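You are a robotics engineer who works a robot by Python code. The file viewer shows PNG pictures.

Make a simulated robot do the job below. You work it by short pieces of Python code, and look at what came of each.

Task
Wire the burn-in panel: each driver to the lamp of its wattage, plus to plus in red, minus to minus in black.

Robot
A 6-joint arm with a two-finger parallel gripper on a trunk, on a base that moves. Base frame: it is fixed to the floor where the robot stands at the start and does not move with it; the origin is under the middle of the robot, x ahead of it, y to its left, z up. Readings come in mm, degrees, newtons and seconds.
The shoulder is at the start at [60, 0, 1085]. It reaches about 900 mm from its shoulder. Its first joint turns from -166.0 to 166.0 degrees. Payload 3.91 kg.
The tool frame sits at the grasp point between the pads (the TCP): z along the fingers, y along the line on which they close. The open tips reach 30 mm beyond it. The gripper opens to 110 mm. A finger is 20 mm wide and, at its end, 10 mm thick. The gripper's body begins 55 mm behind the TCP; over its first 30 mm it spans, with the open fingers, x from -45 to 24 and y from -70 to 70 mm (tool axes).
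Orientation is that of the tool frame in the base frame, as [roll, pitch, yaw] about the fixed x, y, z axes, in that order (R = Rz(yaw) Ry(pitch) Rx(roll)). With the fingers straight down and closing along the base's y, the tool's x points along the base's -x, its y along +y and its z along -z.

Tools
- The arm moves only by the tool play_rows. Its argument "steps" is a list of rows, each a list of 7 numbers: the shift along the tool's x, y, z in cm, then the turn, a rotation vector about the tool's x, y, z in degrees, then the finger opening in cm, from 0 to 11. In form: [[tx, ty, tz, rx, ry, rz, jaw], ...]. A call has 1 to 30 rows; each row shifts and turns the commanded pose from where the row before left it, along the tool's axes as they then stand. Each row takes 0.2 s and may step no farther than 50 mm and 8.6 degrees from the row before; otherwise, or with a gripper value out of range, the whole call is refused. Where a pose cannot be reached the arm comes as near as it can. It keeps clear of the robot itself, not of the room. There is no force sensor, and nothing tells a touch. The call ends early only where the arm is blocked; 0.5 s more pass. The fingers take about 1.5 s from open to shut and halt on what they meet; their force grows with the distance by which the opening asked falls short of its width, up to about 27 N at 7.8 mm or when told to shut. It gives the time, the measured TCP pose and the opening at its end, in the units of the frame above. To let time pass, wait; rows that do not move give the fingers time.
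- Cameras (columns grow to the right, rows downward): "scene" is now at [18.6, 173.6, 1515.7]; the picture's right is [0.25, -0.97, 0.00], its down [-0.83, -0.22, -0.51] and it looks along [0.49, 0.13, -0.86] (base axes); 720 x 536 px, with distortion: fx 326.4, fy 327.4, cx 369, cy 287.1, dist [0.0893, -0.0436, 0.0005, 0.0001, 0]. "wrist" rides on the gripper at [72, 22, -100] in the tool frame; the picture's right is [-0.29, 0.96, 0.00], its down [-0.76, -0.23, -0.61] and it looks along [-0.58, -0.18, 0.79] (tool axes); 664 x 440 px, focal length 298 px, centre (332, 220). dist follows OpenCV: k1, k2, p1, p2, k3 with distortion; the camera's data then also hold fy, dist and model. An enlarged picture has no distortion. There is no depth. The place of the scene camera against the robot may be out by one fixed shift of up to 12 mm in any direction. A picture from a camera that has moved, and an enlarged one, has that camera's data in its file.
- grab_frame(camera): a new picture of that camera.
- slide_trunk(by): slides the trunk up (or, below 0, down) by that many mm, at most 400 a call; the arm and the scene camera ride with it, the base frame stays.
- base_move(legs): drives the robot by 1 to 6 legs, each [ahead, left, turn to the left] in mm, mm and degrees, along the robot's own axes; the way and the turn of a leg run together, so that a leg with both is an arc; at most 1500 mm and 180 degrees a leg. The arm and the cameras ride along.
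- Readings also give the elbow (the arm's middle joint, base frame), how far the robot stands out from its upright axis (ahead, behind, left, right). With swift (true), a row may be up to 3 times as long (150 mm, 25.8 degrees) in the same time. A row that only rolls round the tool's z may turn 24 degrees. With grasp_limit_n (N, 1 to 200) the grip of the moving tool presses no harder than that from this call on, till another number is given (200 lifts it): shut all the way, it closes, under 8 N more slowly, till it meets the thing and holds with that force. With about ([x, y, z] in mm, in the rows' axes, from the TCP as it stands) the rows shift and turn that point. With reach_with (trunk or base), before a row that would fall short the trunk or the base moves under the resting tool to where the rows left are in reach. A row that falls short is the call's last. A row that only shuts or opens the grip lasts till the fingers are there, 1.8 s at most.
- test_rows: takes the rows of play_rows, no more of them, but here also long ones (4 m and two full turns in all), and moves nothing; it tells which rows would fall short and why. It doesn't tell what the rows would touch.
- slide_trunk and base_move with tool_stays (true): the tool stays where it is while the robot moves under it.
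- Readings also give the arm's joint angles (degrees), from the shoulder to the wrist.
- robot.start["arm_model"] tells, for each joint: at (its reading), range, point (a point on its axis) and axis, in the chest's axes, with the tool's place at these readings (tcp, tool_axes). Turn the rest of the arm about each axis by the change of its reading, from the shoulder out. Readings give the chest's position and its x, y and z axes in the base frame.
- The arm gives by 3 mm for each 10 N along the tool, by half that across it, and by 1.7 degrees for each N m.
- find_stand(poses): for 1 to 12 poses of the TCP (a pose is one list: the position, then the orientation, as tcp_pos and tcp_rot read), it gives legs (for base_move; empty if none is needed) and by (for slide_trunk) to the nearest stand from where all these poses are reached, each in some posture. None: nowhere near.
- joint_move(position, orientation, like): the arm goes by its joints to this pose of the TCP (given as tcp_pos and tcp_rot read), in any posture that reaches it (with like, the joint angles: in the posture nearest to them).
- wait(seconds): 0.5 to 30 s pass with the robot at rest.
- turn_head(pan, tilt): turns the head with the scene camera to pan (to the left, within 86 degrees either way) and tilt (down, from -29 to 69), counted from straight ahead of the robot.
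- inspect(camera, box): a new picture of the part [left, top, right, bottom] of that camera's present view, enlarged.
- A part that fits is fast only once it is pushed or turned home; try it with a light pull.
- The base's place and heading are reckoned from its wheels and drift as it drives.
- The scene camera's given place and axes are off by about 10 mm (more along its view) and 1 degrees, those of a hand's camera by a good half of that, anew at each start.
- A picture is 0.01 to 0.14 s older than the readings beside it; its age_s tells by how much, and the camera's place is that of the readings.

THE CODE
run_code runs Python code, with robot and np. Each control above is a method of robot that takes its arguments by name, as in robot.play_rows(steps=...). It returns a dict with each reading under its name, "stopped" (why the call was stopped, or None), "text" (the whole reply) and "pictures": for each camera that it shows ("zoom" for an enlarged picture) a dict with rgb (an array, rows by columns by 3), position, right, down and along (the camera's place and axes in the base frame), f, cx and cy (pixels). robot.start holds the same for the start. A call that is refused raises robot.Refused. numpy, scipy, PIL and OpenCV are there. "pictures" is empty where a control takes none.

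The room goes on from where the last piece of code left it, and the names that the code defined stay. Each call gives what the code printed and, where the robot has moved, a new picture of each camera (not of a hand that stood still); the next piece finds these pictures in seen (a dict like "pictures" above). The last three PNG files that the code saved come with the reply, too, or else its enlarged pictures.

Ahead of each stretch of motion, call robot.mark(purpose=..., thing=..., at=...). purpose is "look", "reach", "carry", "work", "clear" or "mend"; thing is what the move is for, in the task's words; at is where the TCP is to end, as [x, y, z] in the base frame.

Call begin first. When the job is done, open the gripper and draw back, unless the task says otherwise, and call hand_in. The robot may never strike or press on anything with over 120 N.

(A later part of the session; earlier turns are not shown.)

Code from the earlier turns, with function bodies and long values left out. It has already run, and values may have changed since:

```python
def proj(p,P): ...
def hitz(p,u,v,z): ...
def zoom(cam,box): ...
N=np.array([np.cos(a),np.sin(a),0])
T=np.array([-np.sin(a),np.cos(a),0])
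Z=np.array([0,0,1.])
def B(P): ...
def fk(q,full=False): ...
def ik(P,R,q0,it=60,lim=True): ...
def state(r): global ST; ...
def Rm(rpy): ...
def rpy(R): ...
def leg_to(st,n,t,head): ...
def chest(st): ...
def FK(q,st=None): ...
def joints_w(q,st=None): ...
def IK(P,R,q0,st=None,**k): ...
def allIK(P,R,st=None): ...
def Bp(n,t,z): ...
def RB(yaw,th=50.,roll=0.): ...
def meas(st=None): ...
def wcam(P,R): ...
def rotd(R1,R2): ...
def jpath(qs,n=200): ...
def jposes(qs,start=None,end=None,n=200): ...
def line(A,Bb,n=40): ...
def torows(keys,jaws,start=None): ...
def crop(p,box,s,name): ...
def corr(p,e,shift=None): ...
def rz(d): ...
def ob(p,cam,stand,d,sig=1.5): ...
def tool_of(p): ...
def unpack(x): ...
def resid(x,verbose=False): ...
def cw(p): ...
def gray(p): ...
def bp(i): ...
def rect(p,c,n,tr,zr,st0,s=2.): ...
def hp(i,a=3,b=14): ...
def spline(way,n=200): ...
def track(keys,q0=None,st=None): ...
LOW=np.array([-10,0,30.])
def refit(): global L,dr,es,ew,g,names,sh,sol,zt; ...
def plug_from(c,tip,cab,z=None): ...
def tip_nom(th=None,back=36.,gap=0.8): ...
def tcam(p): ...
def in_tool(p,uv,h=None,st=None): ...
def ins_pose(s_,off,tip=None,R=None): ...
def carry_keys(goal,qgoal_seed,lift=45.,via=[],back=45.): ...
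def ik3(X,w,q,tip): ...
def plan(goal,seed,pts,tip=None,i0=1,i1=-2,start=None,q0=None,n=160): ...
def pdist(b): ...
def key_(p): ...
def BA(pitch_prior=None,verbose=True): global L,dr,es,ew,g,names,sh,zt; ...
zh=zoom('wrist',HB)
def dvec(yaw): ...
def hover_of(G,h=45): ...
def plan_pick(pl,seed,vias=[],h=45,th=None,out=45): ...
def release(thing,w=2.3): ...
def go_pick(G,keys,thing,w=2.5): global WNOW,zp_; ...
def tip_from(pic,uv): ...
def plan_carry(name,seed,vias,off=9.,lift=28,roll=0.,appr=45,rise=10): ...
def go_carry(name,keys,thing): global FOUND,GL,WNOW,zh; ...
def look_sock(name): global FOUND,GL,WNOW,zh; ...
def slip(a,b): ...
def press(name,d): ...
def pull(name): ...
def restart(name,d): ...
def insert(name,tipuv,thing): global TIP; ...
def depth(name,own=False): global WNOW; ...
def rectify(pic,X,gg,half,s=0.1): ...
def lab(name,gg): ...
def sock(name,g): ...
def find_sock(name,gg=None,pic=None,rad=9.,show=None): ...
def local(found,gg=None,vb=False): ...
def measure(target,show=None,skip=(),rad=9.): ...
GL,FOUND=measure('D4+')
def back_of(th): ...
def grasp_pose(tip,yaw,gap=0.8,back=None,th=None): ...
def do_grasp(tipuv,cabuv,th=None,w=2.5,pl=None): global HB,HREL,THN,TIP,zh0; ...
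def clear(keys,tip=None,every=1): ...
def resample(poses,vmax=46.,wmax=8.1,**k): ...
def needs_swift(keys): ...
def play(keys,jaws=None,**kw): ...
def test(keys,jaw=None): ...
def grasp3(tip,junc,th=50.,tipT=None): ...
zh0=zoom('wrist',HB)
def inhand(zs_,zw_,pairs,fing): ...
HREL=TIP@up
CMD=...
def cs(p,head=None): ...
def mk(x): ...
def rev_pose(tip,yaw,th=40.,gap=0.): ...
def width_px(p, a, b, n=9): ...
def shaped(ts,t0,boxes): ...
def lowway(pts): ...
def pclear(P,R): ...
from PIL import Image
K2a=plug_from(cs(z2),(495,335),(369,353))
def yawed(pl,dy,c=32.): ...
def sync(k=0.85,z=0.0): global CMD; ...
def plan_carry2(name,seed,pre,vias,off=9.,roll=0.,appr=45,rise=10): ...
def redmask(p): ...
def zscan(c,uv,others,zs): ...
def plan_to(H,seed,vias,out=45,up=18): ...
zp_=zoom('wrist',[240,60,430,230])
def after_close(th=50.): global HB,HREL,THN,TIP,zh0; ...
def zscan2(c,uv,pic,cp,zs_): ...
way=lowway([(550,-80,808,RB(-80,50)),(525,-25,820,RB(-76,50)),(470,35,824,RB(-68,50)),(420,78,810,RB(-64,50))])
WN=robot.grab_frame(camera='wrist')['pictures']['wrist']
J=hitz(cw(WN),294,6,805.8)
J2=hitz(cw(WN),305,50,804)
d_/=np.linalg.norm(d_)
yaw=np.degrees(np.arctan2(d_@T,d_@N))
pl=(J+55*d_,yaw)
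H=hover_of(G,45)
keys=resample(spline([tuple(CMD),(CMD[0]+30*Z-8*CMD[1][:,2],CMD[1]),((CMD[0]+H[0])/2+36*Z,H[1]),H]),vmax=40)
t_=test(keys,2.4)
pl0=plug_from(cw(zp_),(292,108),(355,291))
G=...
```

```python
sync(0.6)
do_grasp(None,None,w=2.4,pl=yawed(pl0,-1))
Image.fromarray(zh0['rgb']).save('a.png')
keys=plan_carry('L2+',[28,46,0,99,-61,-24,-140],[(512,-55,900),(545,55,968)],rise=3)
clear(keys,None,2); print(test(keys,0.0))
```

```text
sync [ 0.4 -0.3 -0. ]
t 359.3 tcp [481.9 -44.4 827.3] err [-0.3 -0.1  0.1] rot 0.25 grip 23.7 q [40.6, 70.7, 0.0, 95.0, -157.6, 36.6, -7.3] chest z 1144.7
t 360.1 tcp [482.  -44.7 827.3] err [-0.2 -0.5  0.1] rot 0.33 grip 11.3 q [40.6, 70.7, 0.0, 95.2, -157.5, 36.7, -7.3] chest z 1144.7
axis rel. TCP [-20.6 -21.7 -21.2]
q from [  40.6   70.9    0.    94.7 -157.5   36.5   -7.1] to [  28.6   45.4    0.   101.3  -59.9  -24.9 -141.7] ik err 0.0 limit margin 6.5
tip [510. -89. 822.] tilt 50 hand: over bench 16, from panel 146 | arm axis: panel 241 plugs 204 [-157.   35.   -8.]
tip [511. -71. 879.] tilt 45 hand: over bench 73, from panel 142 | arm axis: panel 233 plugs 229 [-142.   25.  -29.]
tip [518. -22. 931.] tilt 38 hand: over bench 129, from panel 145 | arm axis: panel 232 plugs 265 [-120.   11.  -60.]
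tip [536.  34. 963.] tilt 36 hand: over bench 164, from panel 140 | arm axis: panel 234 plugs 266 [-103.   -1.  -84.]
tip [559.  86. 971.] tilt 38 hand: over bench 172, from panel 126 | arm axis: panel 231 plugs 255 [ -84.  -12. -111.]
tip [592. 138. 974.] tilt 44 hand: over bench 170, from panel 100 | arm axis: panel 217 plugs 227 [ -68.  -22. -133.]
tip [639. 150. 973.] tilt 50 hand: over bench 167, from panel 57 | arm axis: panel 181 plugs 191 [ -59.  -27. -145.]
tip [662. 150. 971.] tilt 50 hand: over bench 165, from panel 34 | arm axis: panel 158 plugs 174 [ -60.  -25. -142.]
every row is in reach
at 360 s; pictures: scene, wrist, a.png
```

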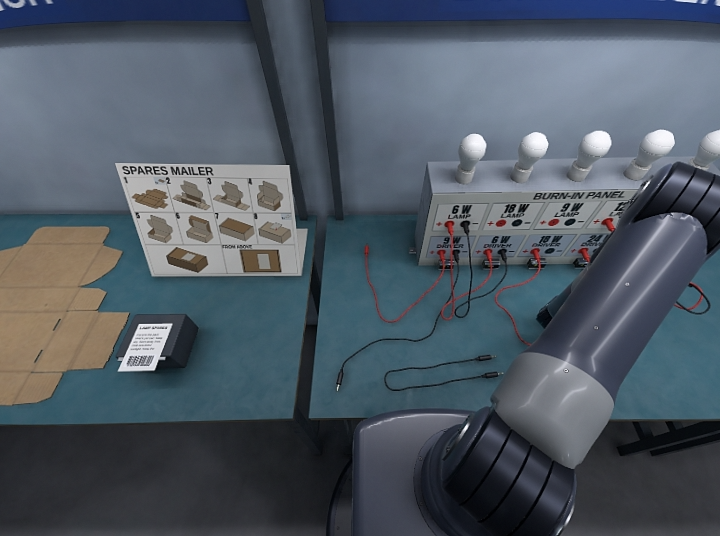

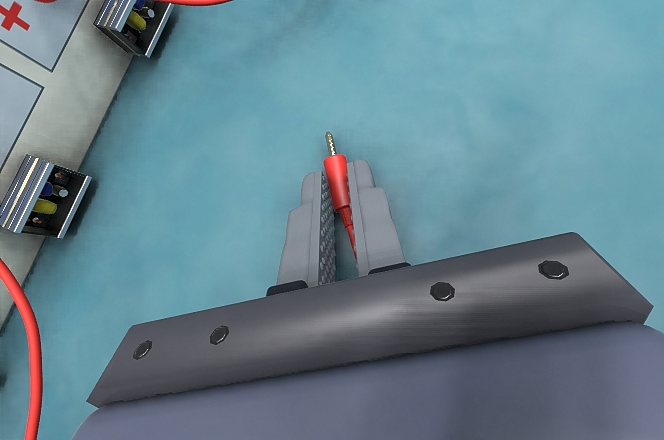

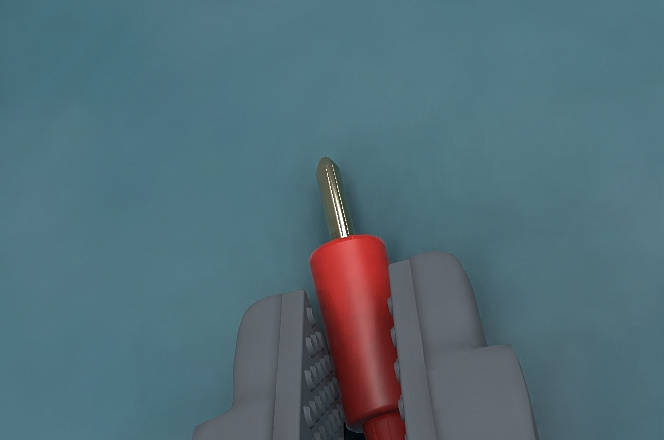

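```python
go_carry('L2+',keys,'red lead to the 18 W lamp plus'); print(FOUND.keys())
```

```text
t 363.5 tcp [609.3 150.9 993.4] err [-0.2  0.5  1. ] rot 0.48 grip 11.2 q [28.7, 45.1, 0.0, 101.6, -60.8, -25.1, -141.2] chest z 1144.7
{'L1m': [-0.2, 0.1], 'L1b': [-1.1, 0.6], 'L2+': [0.1, 0.1], 'L2-': [0.3, -0.2], 'L2p': [-0.1, -0.1], 'L2m': [0.4, -0.4], 'L2a': [-0.5, 0.1], 'L2b': [0.5, -0.3], 'L3+': [-2.2, 0.8], 'L3p': [2.8, -0.9], 'L3a': [1.7, -0.6]}
fit px 3.3 [669.4   0.8  -0.2 860.7]
expected tip px [329.9 167.7] socket px [321.5 106.6]
dict_keys(['L1m', 'L1b', 'L2+', 'L2-', 'L2p', 'L2m', 'L2a', 'L2b', 'L3+', 'L3p', 'L3a'])
at 364 s; pictures: scene, wrist, a.png
```

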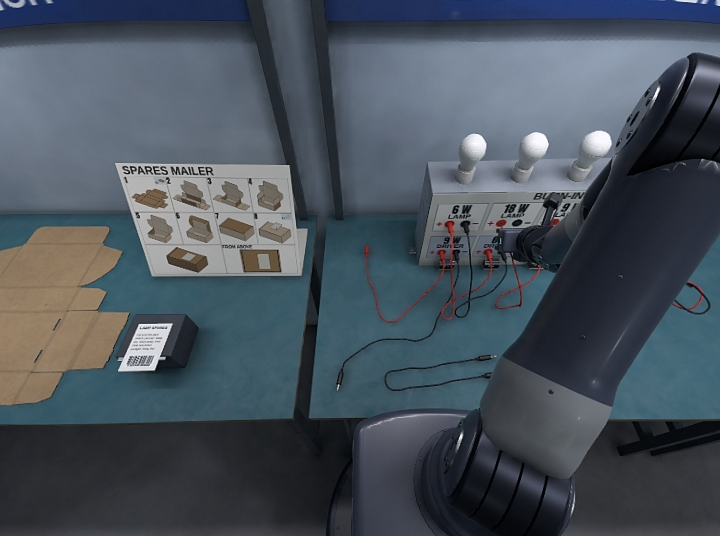

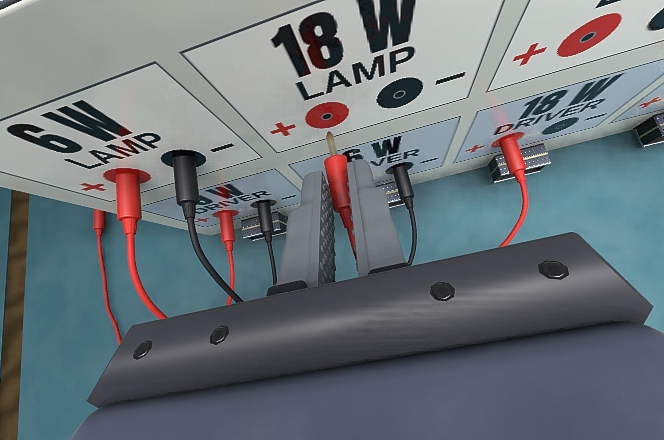

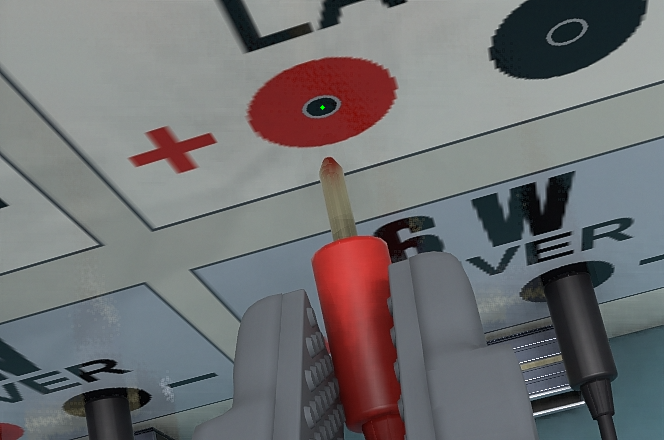

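```python
insert('L2+',(328,158),'red lead in the 18 W lamp plus')
```

```text
TIP [18.6  0.  55.2] err [-9.3  0.8  0.1]
t 364.3 tcp [614.2 150.2 992.7] err [-1.6  0.5  0.3] rot 0.38 grip 11.2 q [28.4, 45.5, 0.0, 100.4, -61.8, -24.6, -139.9] chest z 1144.7
near [-3.  -0.3  0.2] 11
t 365.2 tcp [621.8 150.1 994. ] err [-1.5  0.3  1.8] rot 0.40 grip 11.2 q [27.9, 46.0, 0.0, 99.2, -61.9, -24.0, -139.2] chest z 1144.8
started [ 4.5 -0.1  0.9] 10 slip (0, 0, 1.0)
t 366.3 tcp [633.7 151.  993. ] err [-8.6  1.2  0.8] rot 0.60 grip 11.2 q [27.0, 47.1, 0.0, 96.4, -65.5, -22.4, -134.6] chest z 1144.9
pressed [16.9 -0.1  0.1] 10 slip (0, 1, 0.99)
t 367.1 tcp [633.7 151.5 992.6] err [2.3 1.7 0.4] rot 0.58 grip 11.2 q [27.2, 47.0, 0.0, 97.4, -62.2, -23.5, -138.1] chest z 1145.2
pulled [16.7 -0.2  0.5] 10 slip (0, 1, 0.99)
HOLDS
at 367 s; pictures: scene, wrist, a.png, b.png
```

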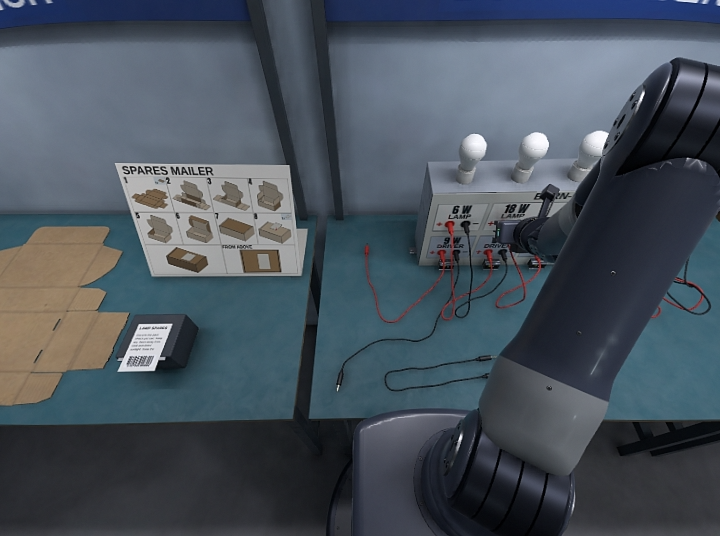

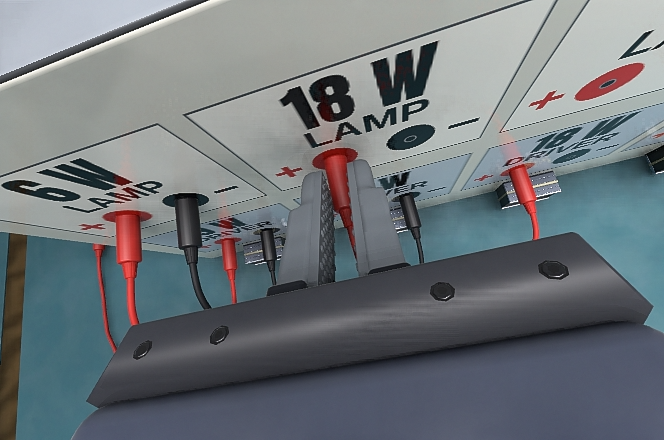

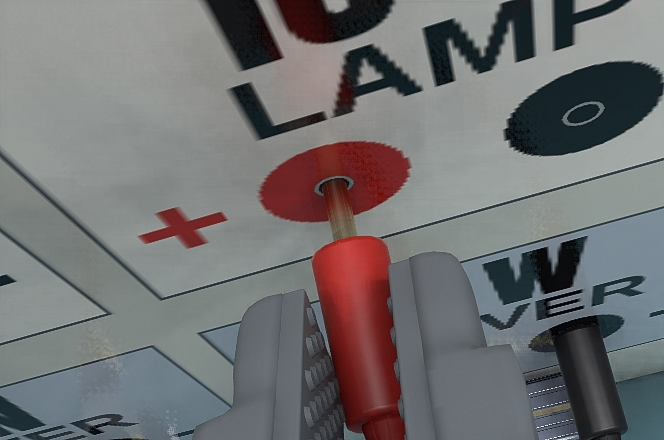

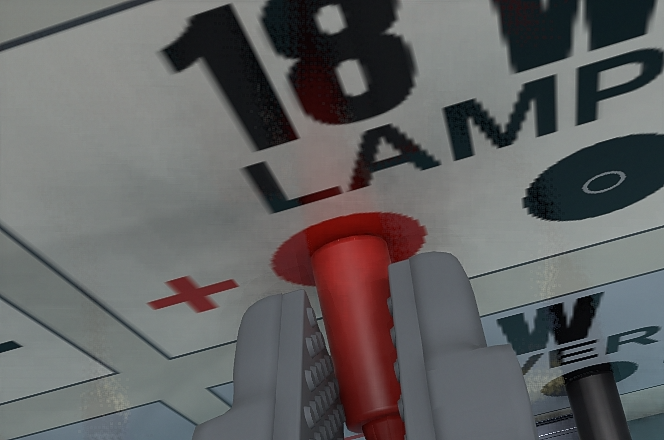

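```python
z2=zoom('scene',[445,340,505,385]); Image.fromarray(np.clip(z2['rgb']*1.2,0,255).astype('uint8')).save('a.png')
print(proj(cs(z2),K2a[0]),proj(cs(z2),K2a[0]-55*dvec(K2a[1])))
G,keys=plan_pick(K2a,[-9,72,0,118,-97,50,12],[(535,165,1010),(430,200,955)],h=45)
clear(keys,LOW,2); print(test(keys,2.3))
```

```text
[626.2 196.3] [371.1 232.9]
q from [  27.4   46.8    0.    98.   -61.8  -23.4 -138.5] to [-10.9  61.8   0.  122.8 -90.7  49.9   6.1] ik err 0.0 limit margin 25.1
tip [636. 150. 979.] tilt 50 hand: over bench 178, from panel 24 | arm axis: panel 148 plugs 151 [ -64.  -24. -137.]
tip [ 594.  152. 1000.] tilt 47 hand: over bench 199, from panel 62 | arm axis: panel 183 plugs 195 [ -68.  -19. -126.]
tip [ 556.  160. 1009.] tilt 42 hand: over bench 205, from panel 94 | arm axis: panel 210 plugs 227 [ -70.  -10. -109.]
tip [ 518.  170. 1008.] tilt 37 hand: over bench 203, from panel 127 | arm axis: panel 234 plugs 252 [-67.  -0. -97.]
tip [479. 182. 992.] tilt 33 hand: over bench 187, from panel 161 | arm axis: panel 256 plugs 259 [-76.  10. -71.]
tip [439. 197. 963.] tilt 31 hand: over bench 160, from panel 184 | arm axis: panel 275 plugs 261 [-79.  22. -49.]
tip [397. 212. 923.] tilt 37 hand: over bench 122, from panel 214 | arm axis: panel 296 plugs 261 [-83.  37. -23.]
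tip [374. 221. 876.] tilt 49 hand: over bench 76, from panel 235 | arm axis: panel 311 plugs 270 [-87.  49.   1.]
tip [375. 216. 852.] tilt 50 hand: over bench 52, from panel 234 | arm axis: panel 296 plugs 269 [-91.  50.   6.]
every row is in reach
at 367 s; pictures: scene, wrist, a.png
```

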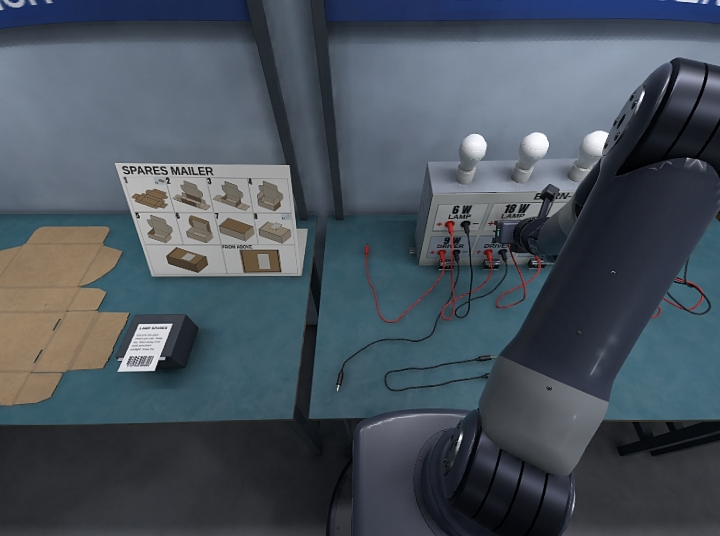

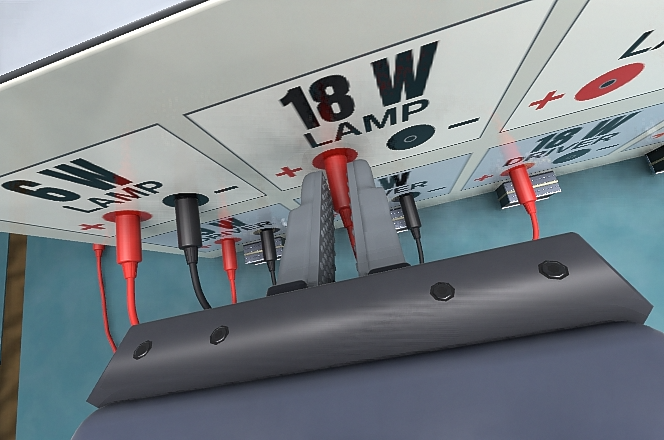

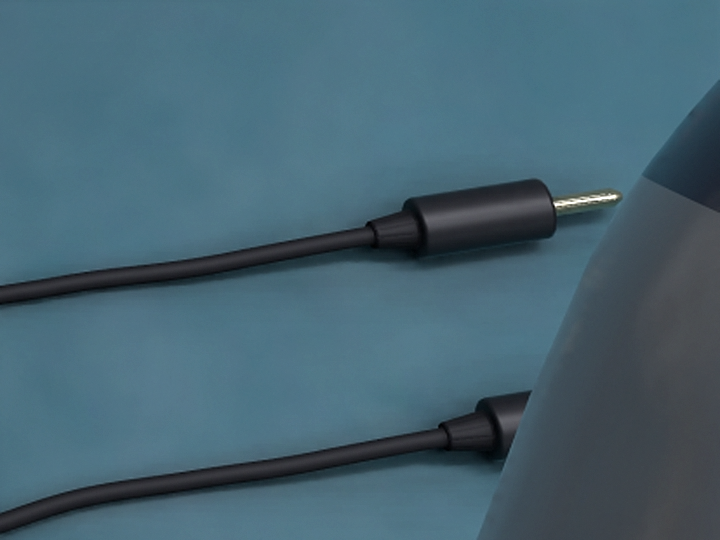

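```python
release('red lead in the 18 W lamp plus')
G,keys=plan_pick(K2a,[-9,72,0,118,-97,50,12],[(535,165,1010),(430,200,955)],h=45)
go_pick(G,keys,'black lead for the 18 W driver',w=2.4)
Image.fromarray(zp_['rgb']).save('a.png')
```

```text
t 367.6 tcp [631.9 151.2 992.5] err [-1.1  1.4  0.3] rot 0.20 grip 22.9 q [27.1, 46.9, 0.0, 97.5, -63.0, -23.0, -137.3] chest z 1142.9
q from [  27.2   46.9    0.    97.1  -63.2  -22.9 -136.8] to [-10.7  61.3   0.  122.5 -90.2  49.9   4.9] ik err 0.0 limit margin 25.4
t 372.2 tcp [371.5 232.1 877.9] err [-1.3 -0.5 -1. ] rot 0.22 grip 22.9 q [-10.5, 61.7, 0.0, 122.8, -91.3, 49.9, 5.9] chest z 1145.0
at 372 s; pictures: scene, wrist, a.png
```

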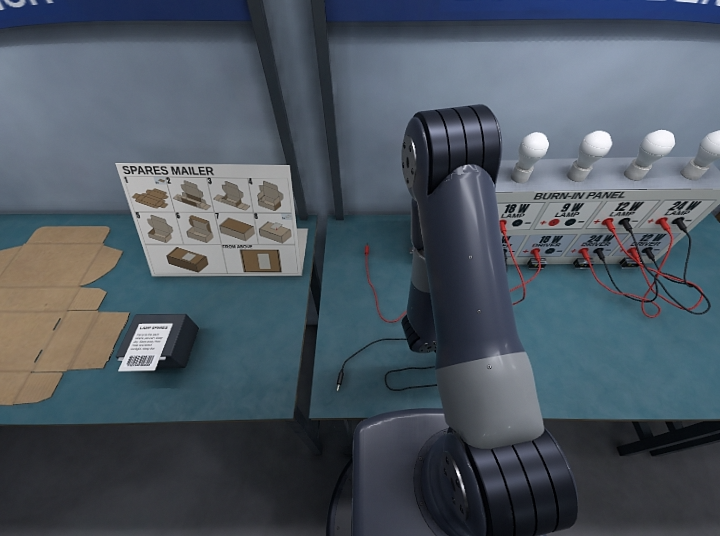

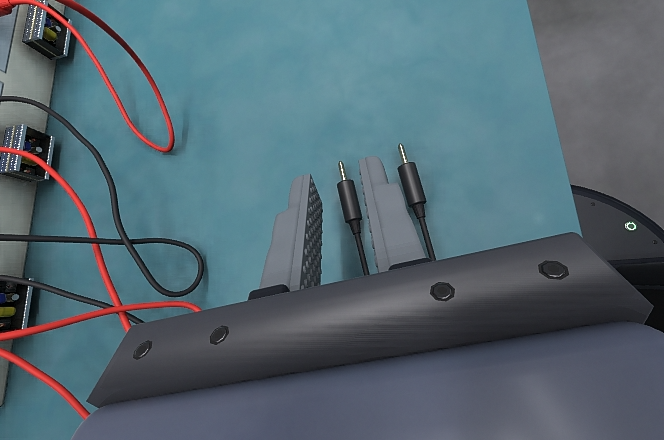

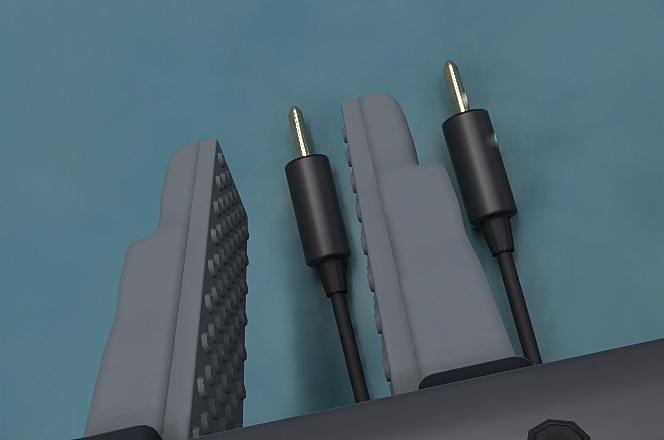

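```python
sync(0.6)
do_grasp((294,106),(337,294),w=2.4)
Image.fromarray(zh0['rgb']).save('a.png')
keys=plan_carry('D3-',[45,70,0,73,-86,-33,-128],[(410,115,880),(510,5,892)])
clear(keys,None,2); print(test(keys,0.0))
```

```text
sync [-0.8 -0.3 -0. ]
plug tip [382.7 173.4 805.8] yaw -81.7 len 54.3
t 373.6 tcp [374.7 224.2 828. ] err [-0.5 -0.8  0.8] rot 0.24 grip 22.9 q [-8.8, 72.0, 0.0, 117.7, -97.8, 50.7, 12.6] chest z 1145.0
t 374.4 tcp [373.5 224.7 827.9] err [-1.7 -0.3  0.7] rot 0.28 grip 10.7 q [-8.9, 71.9, 0.0, 117.8, -97.6, 50.7, 12.5] chest z 1145.0
axis rel. TCP [-21.2 -22.5 -21.2]
q from [ -8.7  72.1   0.  117.6 -97.7  50.6  12.7] to [  46.3   68.8    0.    75.7  -83.8  -33.7 -131. ] ik err 0.0 limit margin 29.3
tip [383. 173. 822.] tilt 50 hand: over bench 16, from panel 232 | arm axis: panel 272 plugs 271 [-96.  50.  11.]
tip [392. 151. 863.] tilt 41 hand: over bench 63, from panel 218 | arm axis: panel 295 plugs 248 [-94.  40.  -8.]
tip [420.  98. 883.] tilt 30 hand: over bench 90, from panel 196 | arm axis: panel 277 plugs 239 [-92.  25. -34.]
tip [457.  49. 889.] tilt 26 hand: over bench 97, from panel 177 | arm axis: panel 266 plugs 230 [-89.  10. -59.]
tip [490.  17. 892.] tilt 28 hand: over bench 97, from panel 166 | arm axis: panel 258 plugs 232 [-88.  -2. -78.]
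tip [520.   1. 892.] tilt 32 hand: over bench 94, from panel 152 | arm axis: panel 250 plugs 235 [-86. -11. -95.]
tip [552. -10. 886.] tilt 37 hand: over bench 85, from panel 129 | arm axis: panel 238 plugs 234 [ -85.  -20. -109.]
tip [584. -17. 878.] tilt 43 hand: over bench 74, from panel 105 | arm axis: panel 222 plugs 206 [ -83.  -28. -123.]
tip [613. -19. 871.] tilt 50 hand: over bench 66, from panel 82 | arm axis: panel 206 plugs 182 [ -82.  -36. -136.]
tip [653. -19. 862.] tilt 50 hand: over bench 57, from panel 43 | arm axis: panel 167 plugs 149 [ -83.  -34. -132.]
tip [660. -19. 861.] tilt 50 hand: over bench 55, from panel 36 | arm axis: panel 159 plugs 143 [ -84.  -34. -131.]
every row is in reach
at 374 s; pictures: scene, wrist, a.png
```

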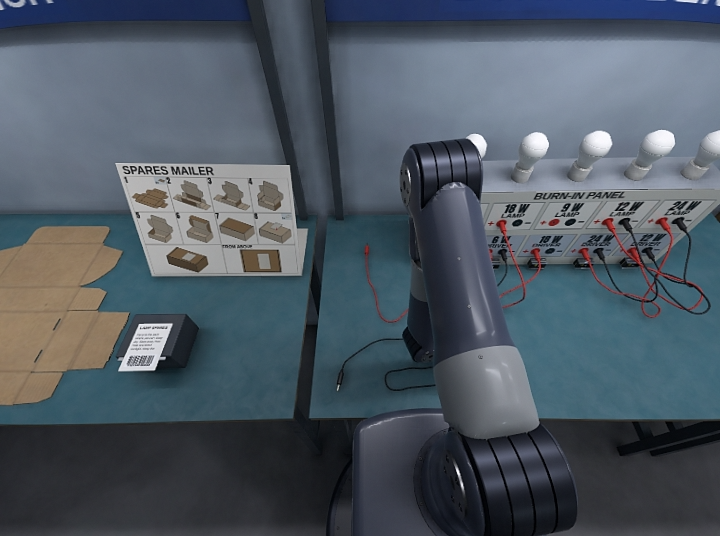

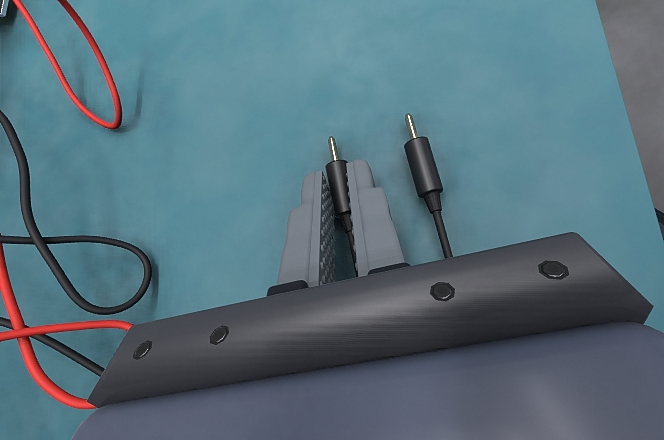

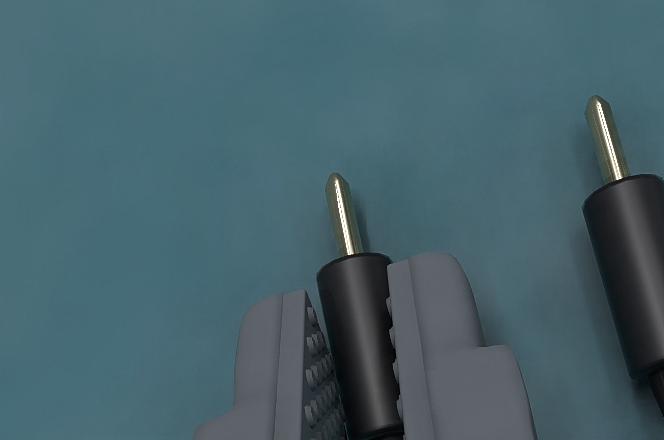

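```python
go_carry('D3-',keys,'black lead to the 18 W driver minus'); print(FOUND.keys())
```

```text
t 379.6 tcp [608.6 -18.5 883.4] err [0.7 0.6 1. ] rot 0.06 grip 11.0 q [46.0, 68.4, 0.0, 75.7, -84.0, -33.5, -130.5] chest z 1145.3
{'D2m': [-0.6, -0.2], 'D2b': [-0.4, -0.1], 'D3-': [0.6, -0.0], 'D3p': [0.9, -0.3], 'D3m': [-0.6, 0.4], 'D3a': [-0.4, -0.2], 'D3b': [-0.3, 0.2], 'D4p': [0.2, 0.2], 'D4a': [-0.0, 0.0]}
fit px 1.1 [669.8   3.   -0.1 860.6]
expected tip px [330.5 169.1] socket px [319.3 115.2]
dict_keys(['D2m', 'D2b', 'D3-', 'D3p', 'D3m', 'D3a', 'D3b', 'D4p', 'D4a'])
at 380 s; pictures: scene, wrist, a.png
```

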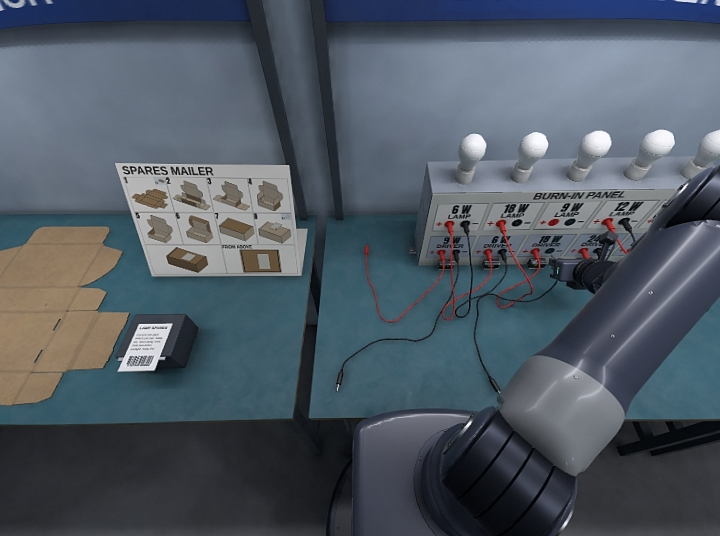

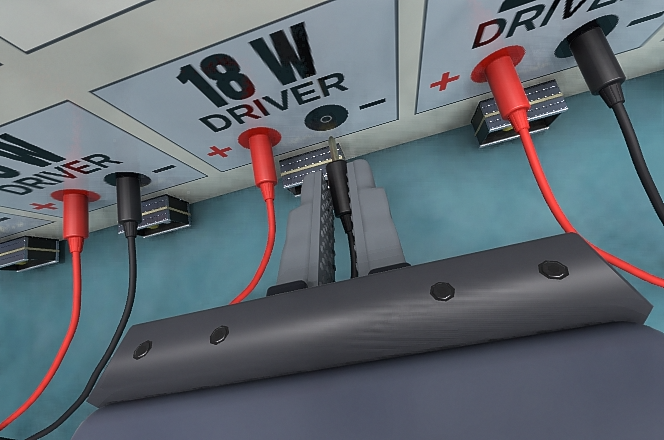

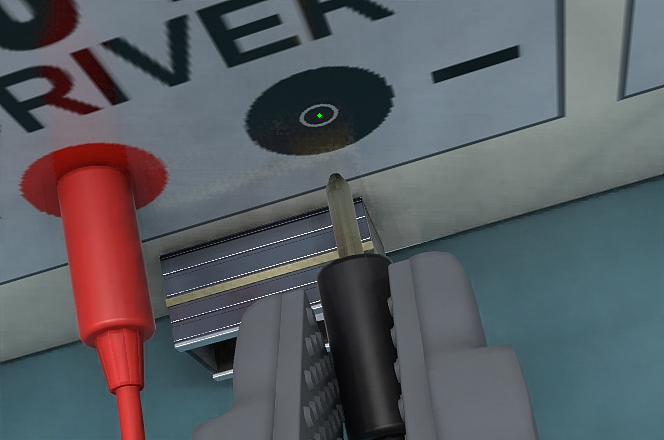

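```python
insert('D3-',(335,174),'black lead in the 18 W driver minus')
```

```text
TIP [16.5  0.5 53.3] err [-11.7  -0.5   1. ]
t 380.3 tcp [616.8 -17.  882.7] err [0.3 1.6 1.4] rot 0.06 grip 11.0 q [45.2, 69.0, 0.0, 74.6, -84.3, -33.0, -129.4] chest z 1145.3
near [-3.8  0.9 -0.2] 9
t 381.1 tcp [621.  -18.6 883.2] err [-3.7  0.7  1.7] rot 0.17 grip 11.0 q [44.9, 69.4, 0.0, 73.3, -85.5, -32.7, -127.7] chest z 1143.8
started [ 1.1 -0.4  0.2] 8 slip (0, 0, 1.0)
NOT PRESSED
at 381 s; pictures: scene, wrist, a.png
```

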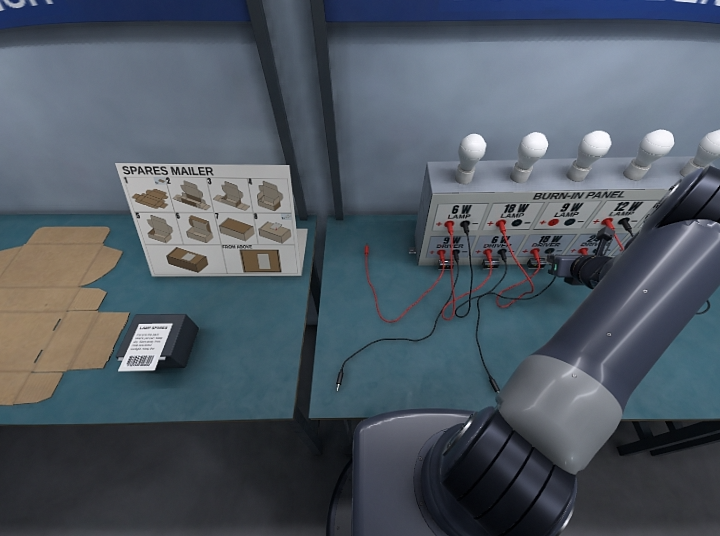

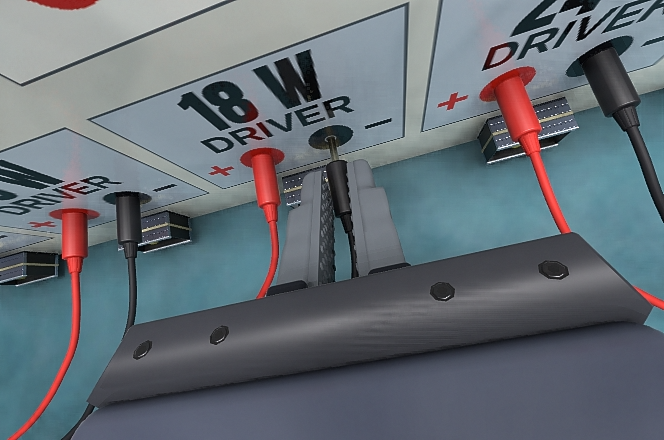

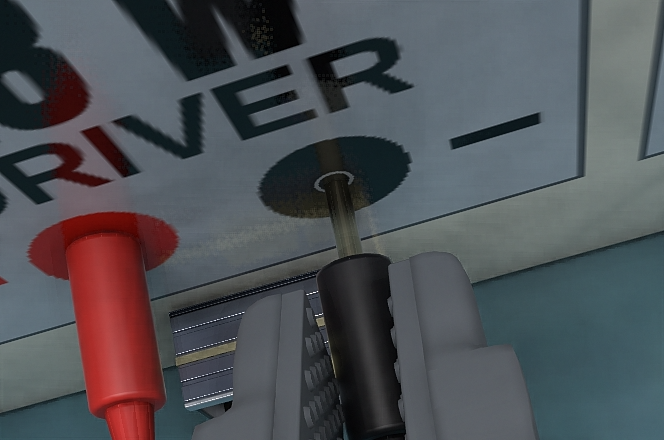

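```python
zz=zoom('wrist',[300,115,365,165]); Image.fromarray(np.clip(zz['rgb']*1.6,0,255).astype('uint8')).save('a.png')
d,_,n=depth('D3-'); print(d,n)
```

```text
[ 1.1 -0.4  0.2] 8
at 381 s; pictures: a.png
```

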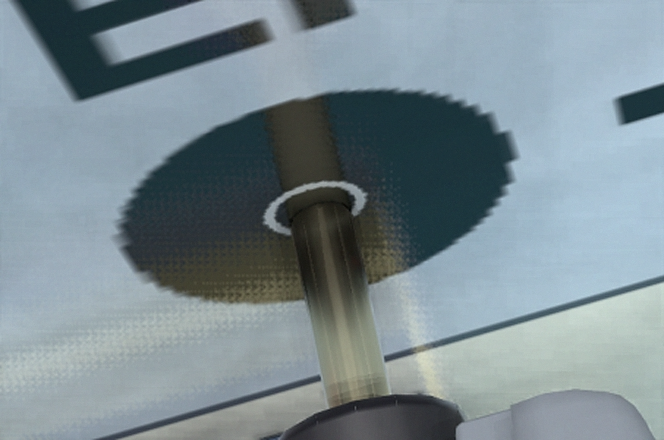

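```python
robot.mark(purpose='mend',thing='black lead in the 18 W driver minus',at=[float(v) for v in CMD[0]+13*N])
R=CMD[1]; P0=CMD[0]+0.4*T+1.3*Z
play([(CMD[0]-3.5*N,R),(P0-3.5*N,R),(P0,R)],0.0)
d,z1_,n=depth('D3-'); print('started',d,n,'slip',slip(zh,z1_))
zz=zoom('wrist',[300,115,365,165]); Image.fromarray(np.clip(zz['rgb']*1.6,0,255).astype('uint8')).save('a.png')
```

```text
t 382.0 tcp [624.  -18.7 884.7] err [-0.7  0.3  1.9] rot 0.21 grip 11.0 q [44.6, 69.3, 0.0, 73.3, -85.1, -32.3, -127.8] chest z 1145.2
started [ 4.4 -0.2  1.4] 8 slip (0, 0, 0.99)
at 382 s; pictures: scene, wrist, a.png
```

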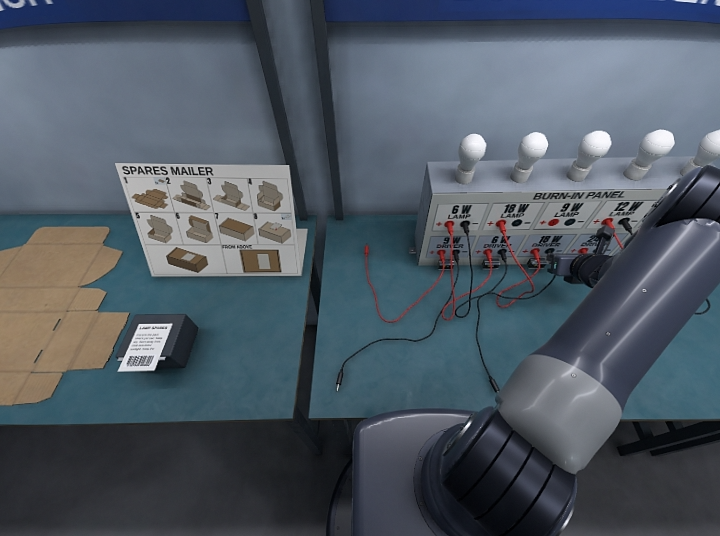

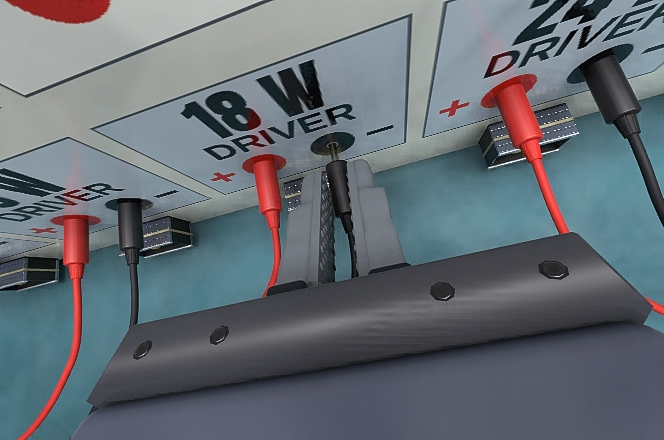

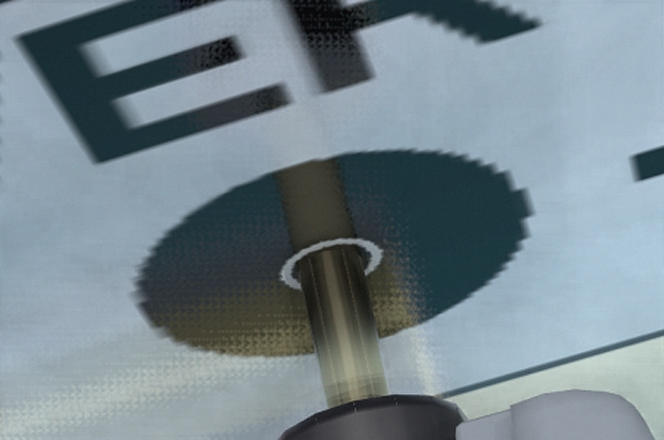

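```python
HREL-=1.0; TIP=tip_from(zh,(335,174))
robot.mark(purpose='work',thing='black lead in the 18 W driver minus',at=[float(v) for v in CMD[0]+12.5*N])
press('D3-',d)
```

```text
t 383.0 tcp [638.  -20.3 884.4] err [-5.8 -1.3  1.6] rot 0.67 grip 11.0 q [43.5, 70.2, 0.0, 70.4, -88.6, -31.5, -123.3] chest z 1143.3
pressed [17.3 -0.4 -0.4] 8 slip (1, 2, 0.99)
t 383.8 tcp [637.7 -20.2 884.1] err [ 1.9 -1.2  1.3] rot 0.19 grip 11.0 q [43.7, 70.1, 0.0, 71.0, -87.0, -31.8, -125.0] chest z 1144.0
pulled [17.3 -0.4 -0.3] 8 slip (1, 2, 0.99)
HOLDS
at 384 s; pictures: scene, wrist, b.png
```

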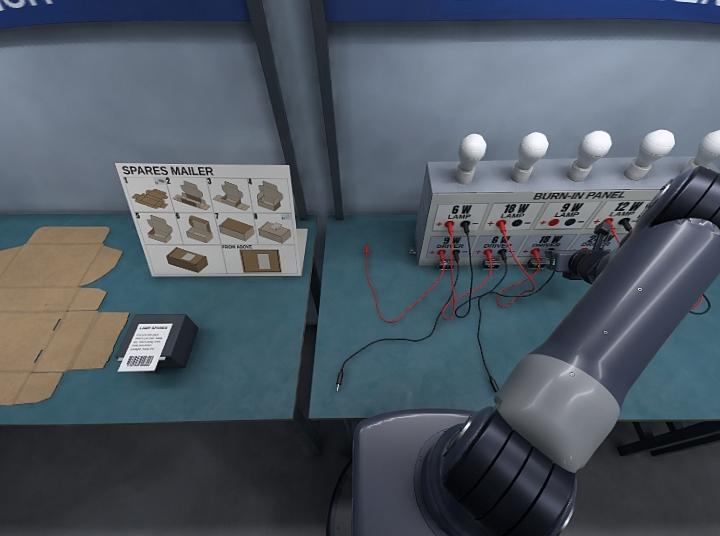

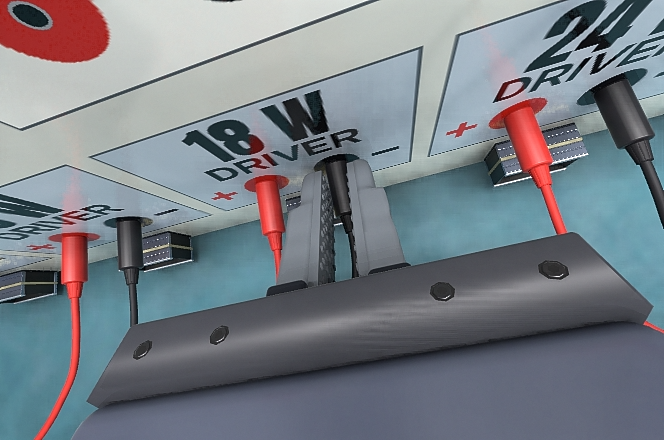

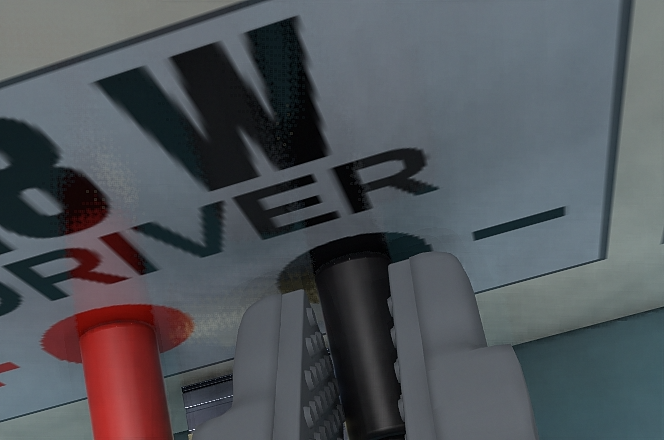

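```python
z2=zoom('scene',[470,362,520,400]); Image.fromarray(np.clip(z2['rgb']*1.2,0,255).astype('uint8')).save('a.png')
z3=zoom('scene',[425,235,565,340]); Image.fromarray(np.clip(z3['rgb']*1.2,0,255).astype('uint8')).save('b.png')
```

```text
at 384 s; pictures: a.png, b.png
```

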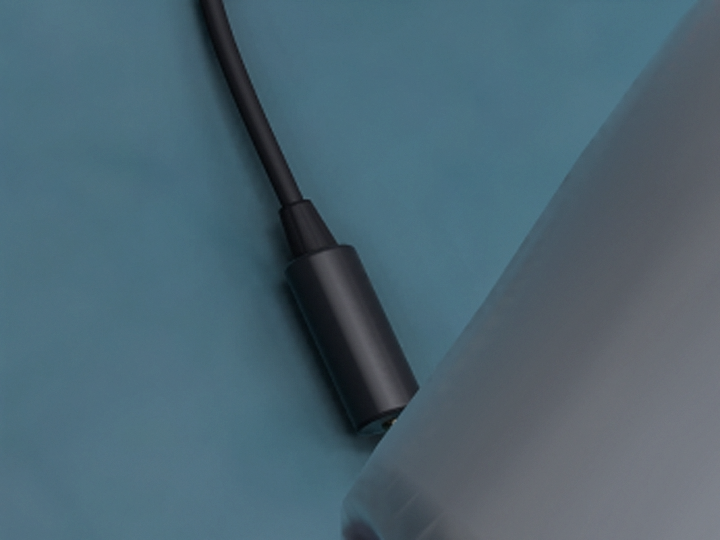

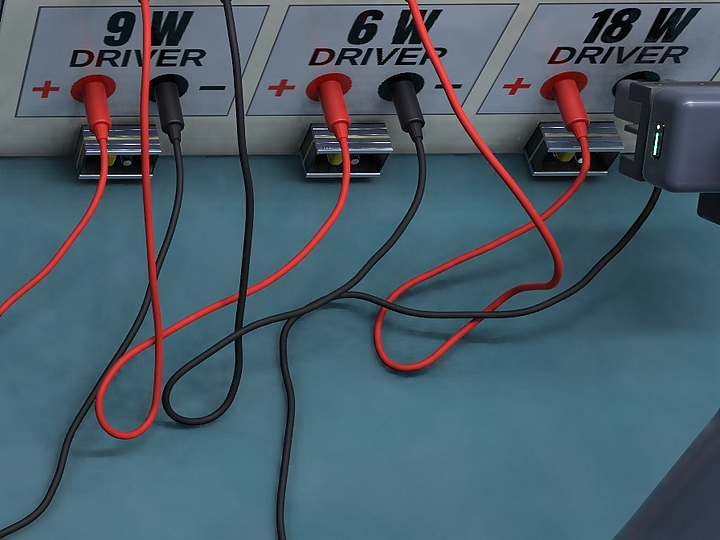

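```python
K2b=plug_from(cs(z2),(433,523),(292,205))
z4=zoom('scene',[315,355,365,393]); Image.fromarray(np.clip(z4['rgb']*1.2,0,255).astype('uint8')).save('a.png')
z5=zoom('scene',[342,235,392,273]); Image.fromarray(np.clip(z5['rgb']*1.2,0,255).astype('uint8')).save('b.png')
G=grasp_pose(*K2b); print([q[[0,1,3,4,5,6]].round().tolist() for q in allIK(*G)],B(G[0]-205*G[1][:,2]).round())
```

```text
plug tip [278.  190.5 805.8] yaw -167.7 len 54.2
[[16.0, 71.0, 94.0, -23.0, 64.0, -8.0]] [482. 235. 960.]
at 384 s; pictures: a.png, b.png
```

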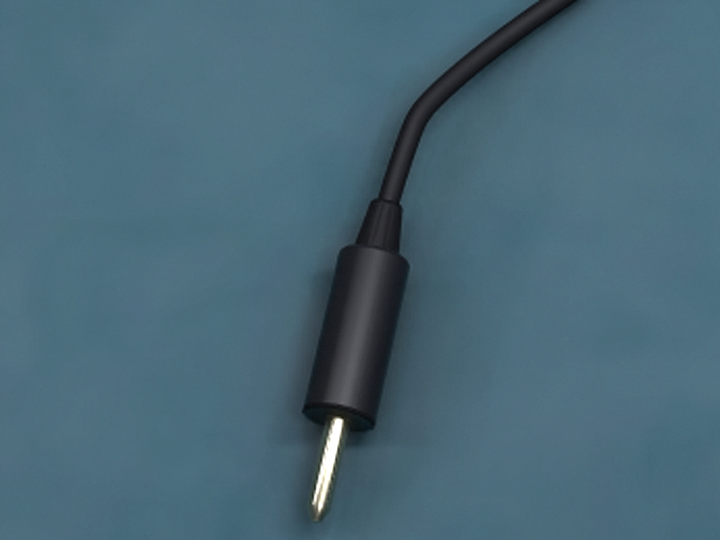

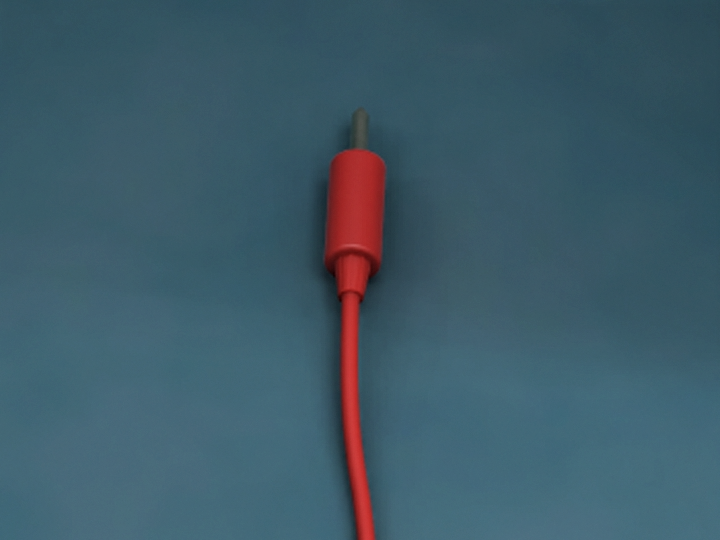

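```python
K1b=plug_from(cs(z4),(316,522),(387,203)); R5a=plug_from(cs(z5),(361,107),(350,297))
for k,pl in dict(K1b=K1b,R5a=R5a).items():
    G=grasp_pose(*pl); print(k,[q[[0,1,3,4,5,6]].round().tolist() for q in allIK(*G)],B(G[0]-205*G[1][:,2]).round())
G,keys=plan_pick(K2b,[16,71,0,94,-23,64,-8],[(530,15,918),(410,125,925)],h=45)
clear(keys,LOW,2); print(test(keys,2.3))
print([B(p-205*R[:,2]).round().tolist() for p,R in keys[::3]])
```

```text
plug tip [296.1 566.8 805.8] yaw 169.9 len 54.7
plug tip [761.6 493.1 805.8] yaw -2.9 len 54.6
K1b [[-25.0, 73.0, 84.0, -152.0, -70.0, -166.0], [-25.0, 73.0, 84.0, 28.0, 70.0, 14.0]] [502. 530. 960.]
R5a [[-20.0, 75.0, 77.0, -136.0, 26.0, -26.0], [-20.0, 75.0, 77.0, 44.0, -26.0, 154.0]] [553. 504. 960.]
q from [  43.7   70.1    0.    71.1  -86.5  -31.8 -125.5] to [ 15.1  63.    0.   96.5 -22.1  68.7  -9.9] ik err 0.0 limit margin 42.4
tip [639. -19. 869.] tilt 50 hand: over bench 69, from panel 21 | arm axis: panel 145 plugs 131 [ -87.  -33. -126.]
tip [603. -17. 893.] tilt 48 hand: over bench 91, from panel 53 | arm axis: panel 176 plugs 164 [ -84.  -29. -123.]
tip [576.  -8. 905.] tilt 43 hand: over bench 101, from panel 74 | arm axis: panel 193 plugs 195 [ -79.  -21. -113.]
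tip [547.   6. 915.] tilt 39 hand: over bench 109, from panel 99 | arm axis: panel 208 plugs 209 [ -73.  -12. -104.]
tip [520.  21. 919.] tilt 34 hand: over bench 113, from panel 124 | arm axis: panel 221 plugs 211 [-67.  -3. -94.]
tip [493.  42. 921.] tilt 30 hand: over bench 115, from panel 138 | arm axis: panel 230 plugs 212 [-62.   6. -83.]
tip [466.  68. 923.] tilt 26 hand: over bench 118, from panel 155 | arm axis: panel 238 plugs 214 [-56.  16. -72.]
tip [439.  96. 925.] tilt 24 hand: over bench 121, from panel 167 | arm axis: panel 244 plugs 219 [-49.  26. -61.]
tip [413. 122. 925.] tilt 24 hand: over bench 123, from panel 182 | arm axis: panel 240 plugs 224 [-43.  36. -50.]
tip [385. 148. 921.] tilt 27 hand: over bench 120, from panel 194 | arm axis: panel 229 plugs 227 [-37.  46. -39.]
tip [357. 176. 907.] tilt 34 hand: over bench 106, from panel 185 | arm axis: panel 214 plugs 211 [-31.  55. -28.]
tip [336. 195. 890.] tilt 43 hand: over bench 89, from panel 166 | arm axis: panel 196 plugs 177 [-26.  64. -19.]
tip [325. 201. 875.] tilt 50 hand: over bench 74, from panel 151 | arm axis: panel 180 plugs 146 [-22.  71. -11.]
tip [320. 200. 852.] tilt 50 hand: over bench 52, from panel 155 | arm axis: panel 183 plugs 141 [-22.  69. -10.]
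every row is in reach
[[465.0, -18.0, 1028.0], [431.0, 11.0, 1071.0], [417.0, 58.0, 1104.0], [414.0, 103.0, 1124.0], [418.0, 150.0, 1138.0], [428.0, 195.0, 1144.0], [444.0, 228.0, 1134.0], [468.0, 251.0, 1089.0], [493.0, 239.0, 1035.0]]
at 384 s; pictures: scene, wrist
```

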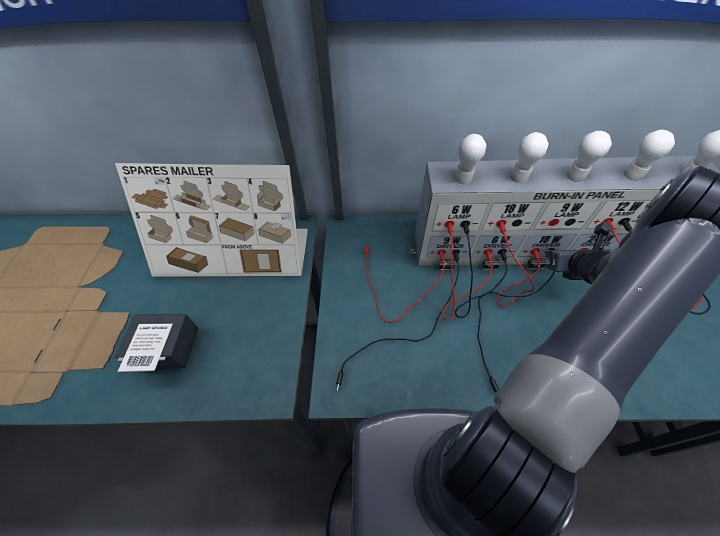

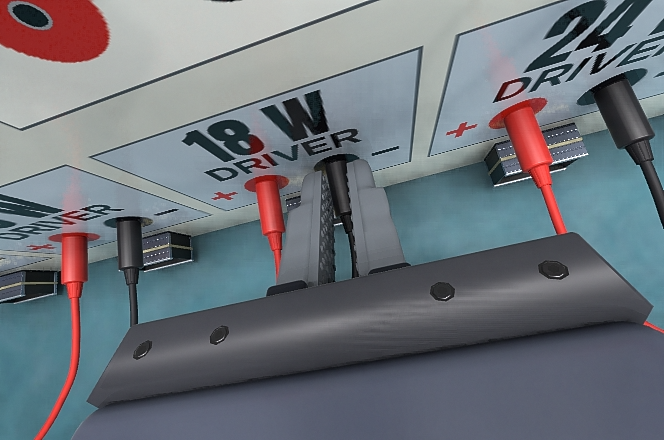

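```python
release('black lead in the 18 W driver minus')
G,keys=plan_pick(K2b,[16,71,0,94,-23,64,-8],[(530,15,918),(410,125,920)],h=45)
go_pick(G,keys,'free end of the 18 W black lead',w=2.4)
Image.fromarray(zp_['rgb']).save('a.png')
```

```text
t 384.5 tcp [638.3 -18.2 883.2] err [1.  0.8 0.4] rot 0.22 grip 23.0 q [43.6, 70.1, 0.0, 70.9, -87.0, -31.7, -124.9] chest z 1144.0
q from [  43.6   70.3    0.    70.8  -86.7  -31.8 -125. ] to [ 15.1  63.    0.   96.4 -22.1  68.7  -9.9] ik err 0.0 limit margin 43.2
t 390.4 tcp [335.7 203.  878.1] err [-0.6 -0.2 -0.8] rot 0.37 grip 23.0 q [15.2, 62.9, 0.0, 96.7, -22.4, 68.7, -10.1] chest z 1143.9
at 390 s; pictures: scene, wrist, a.png
```

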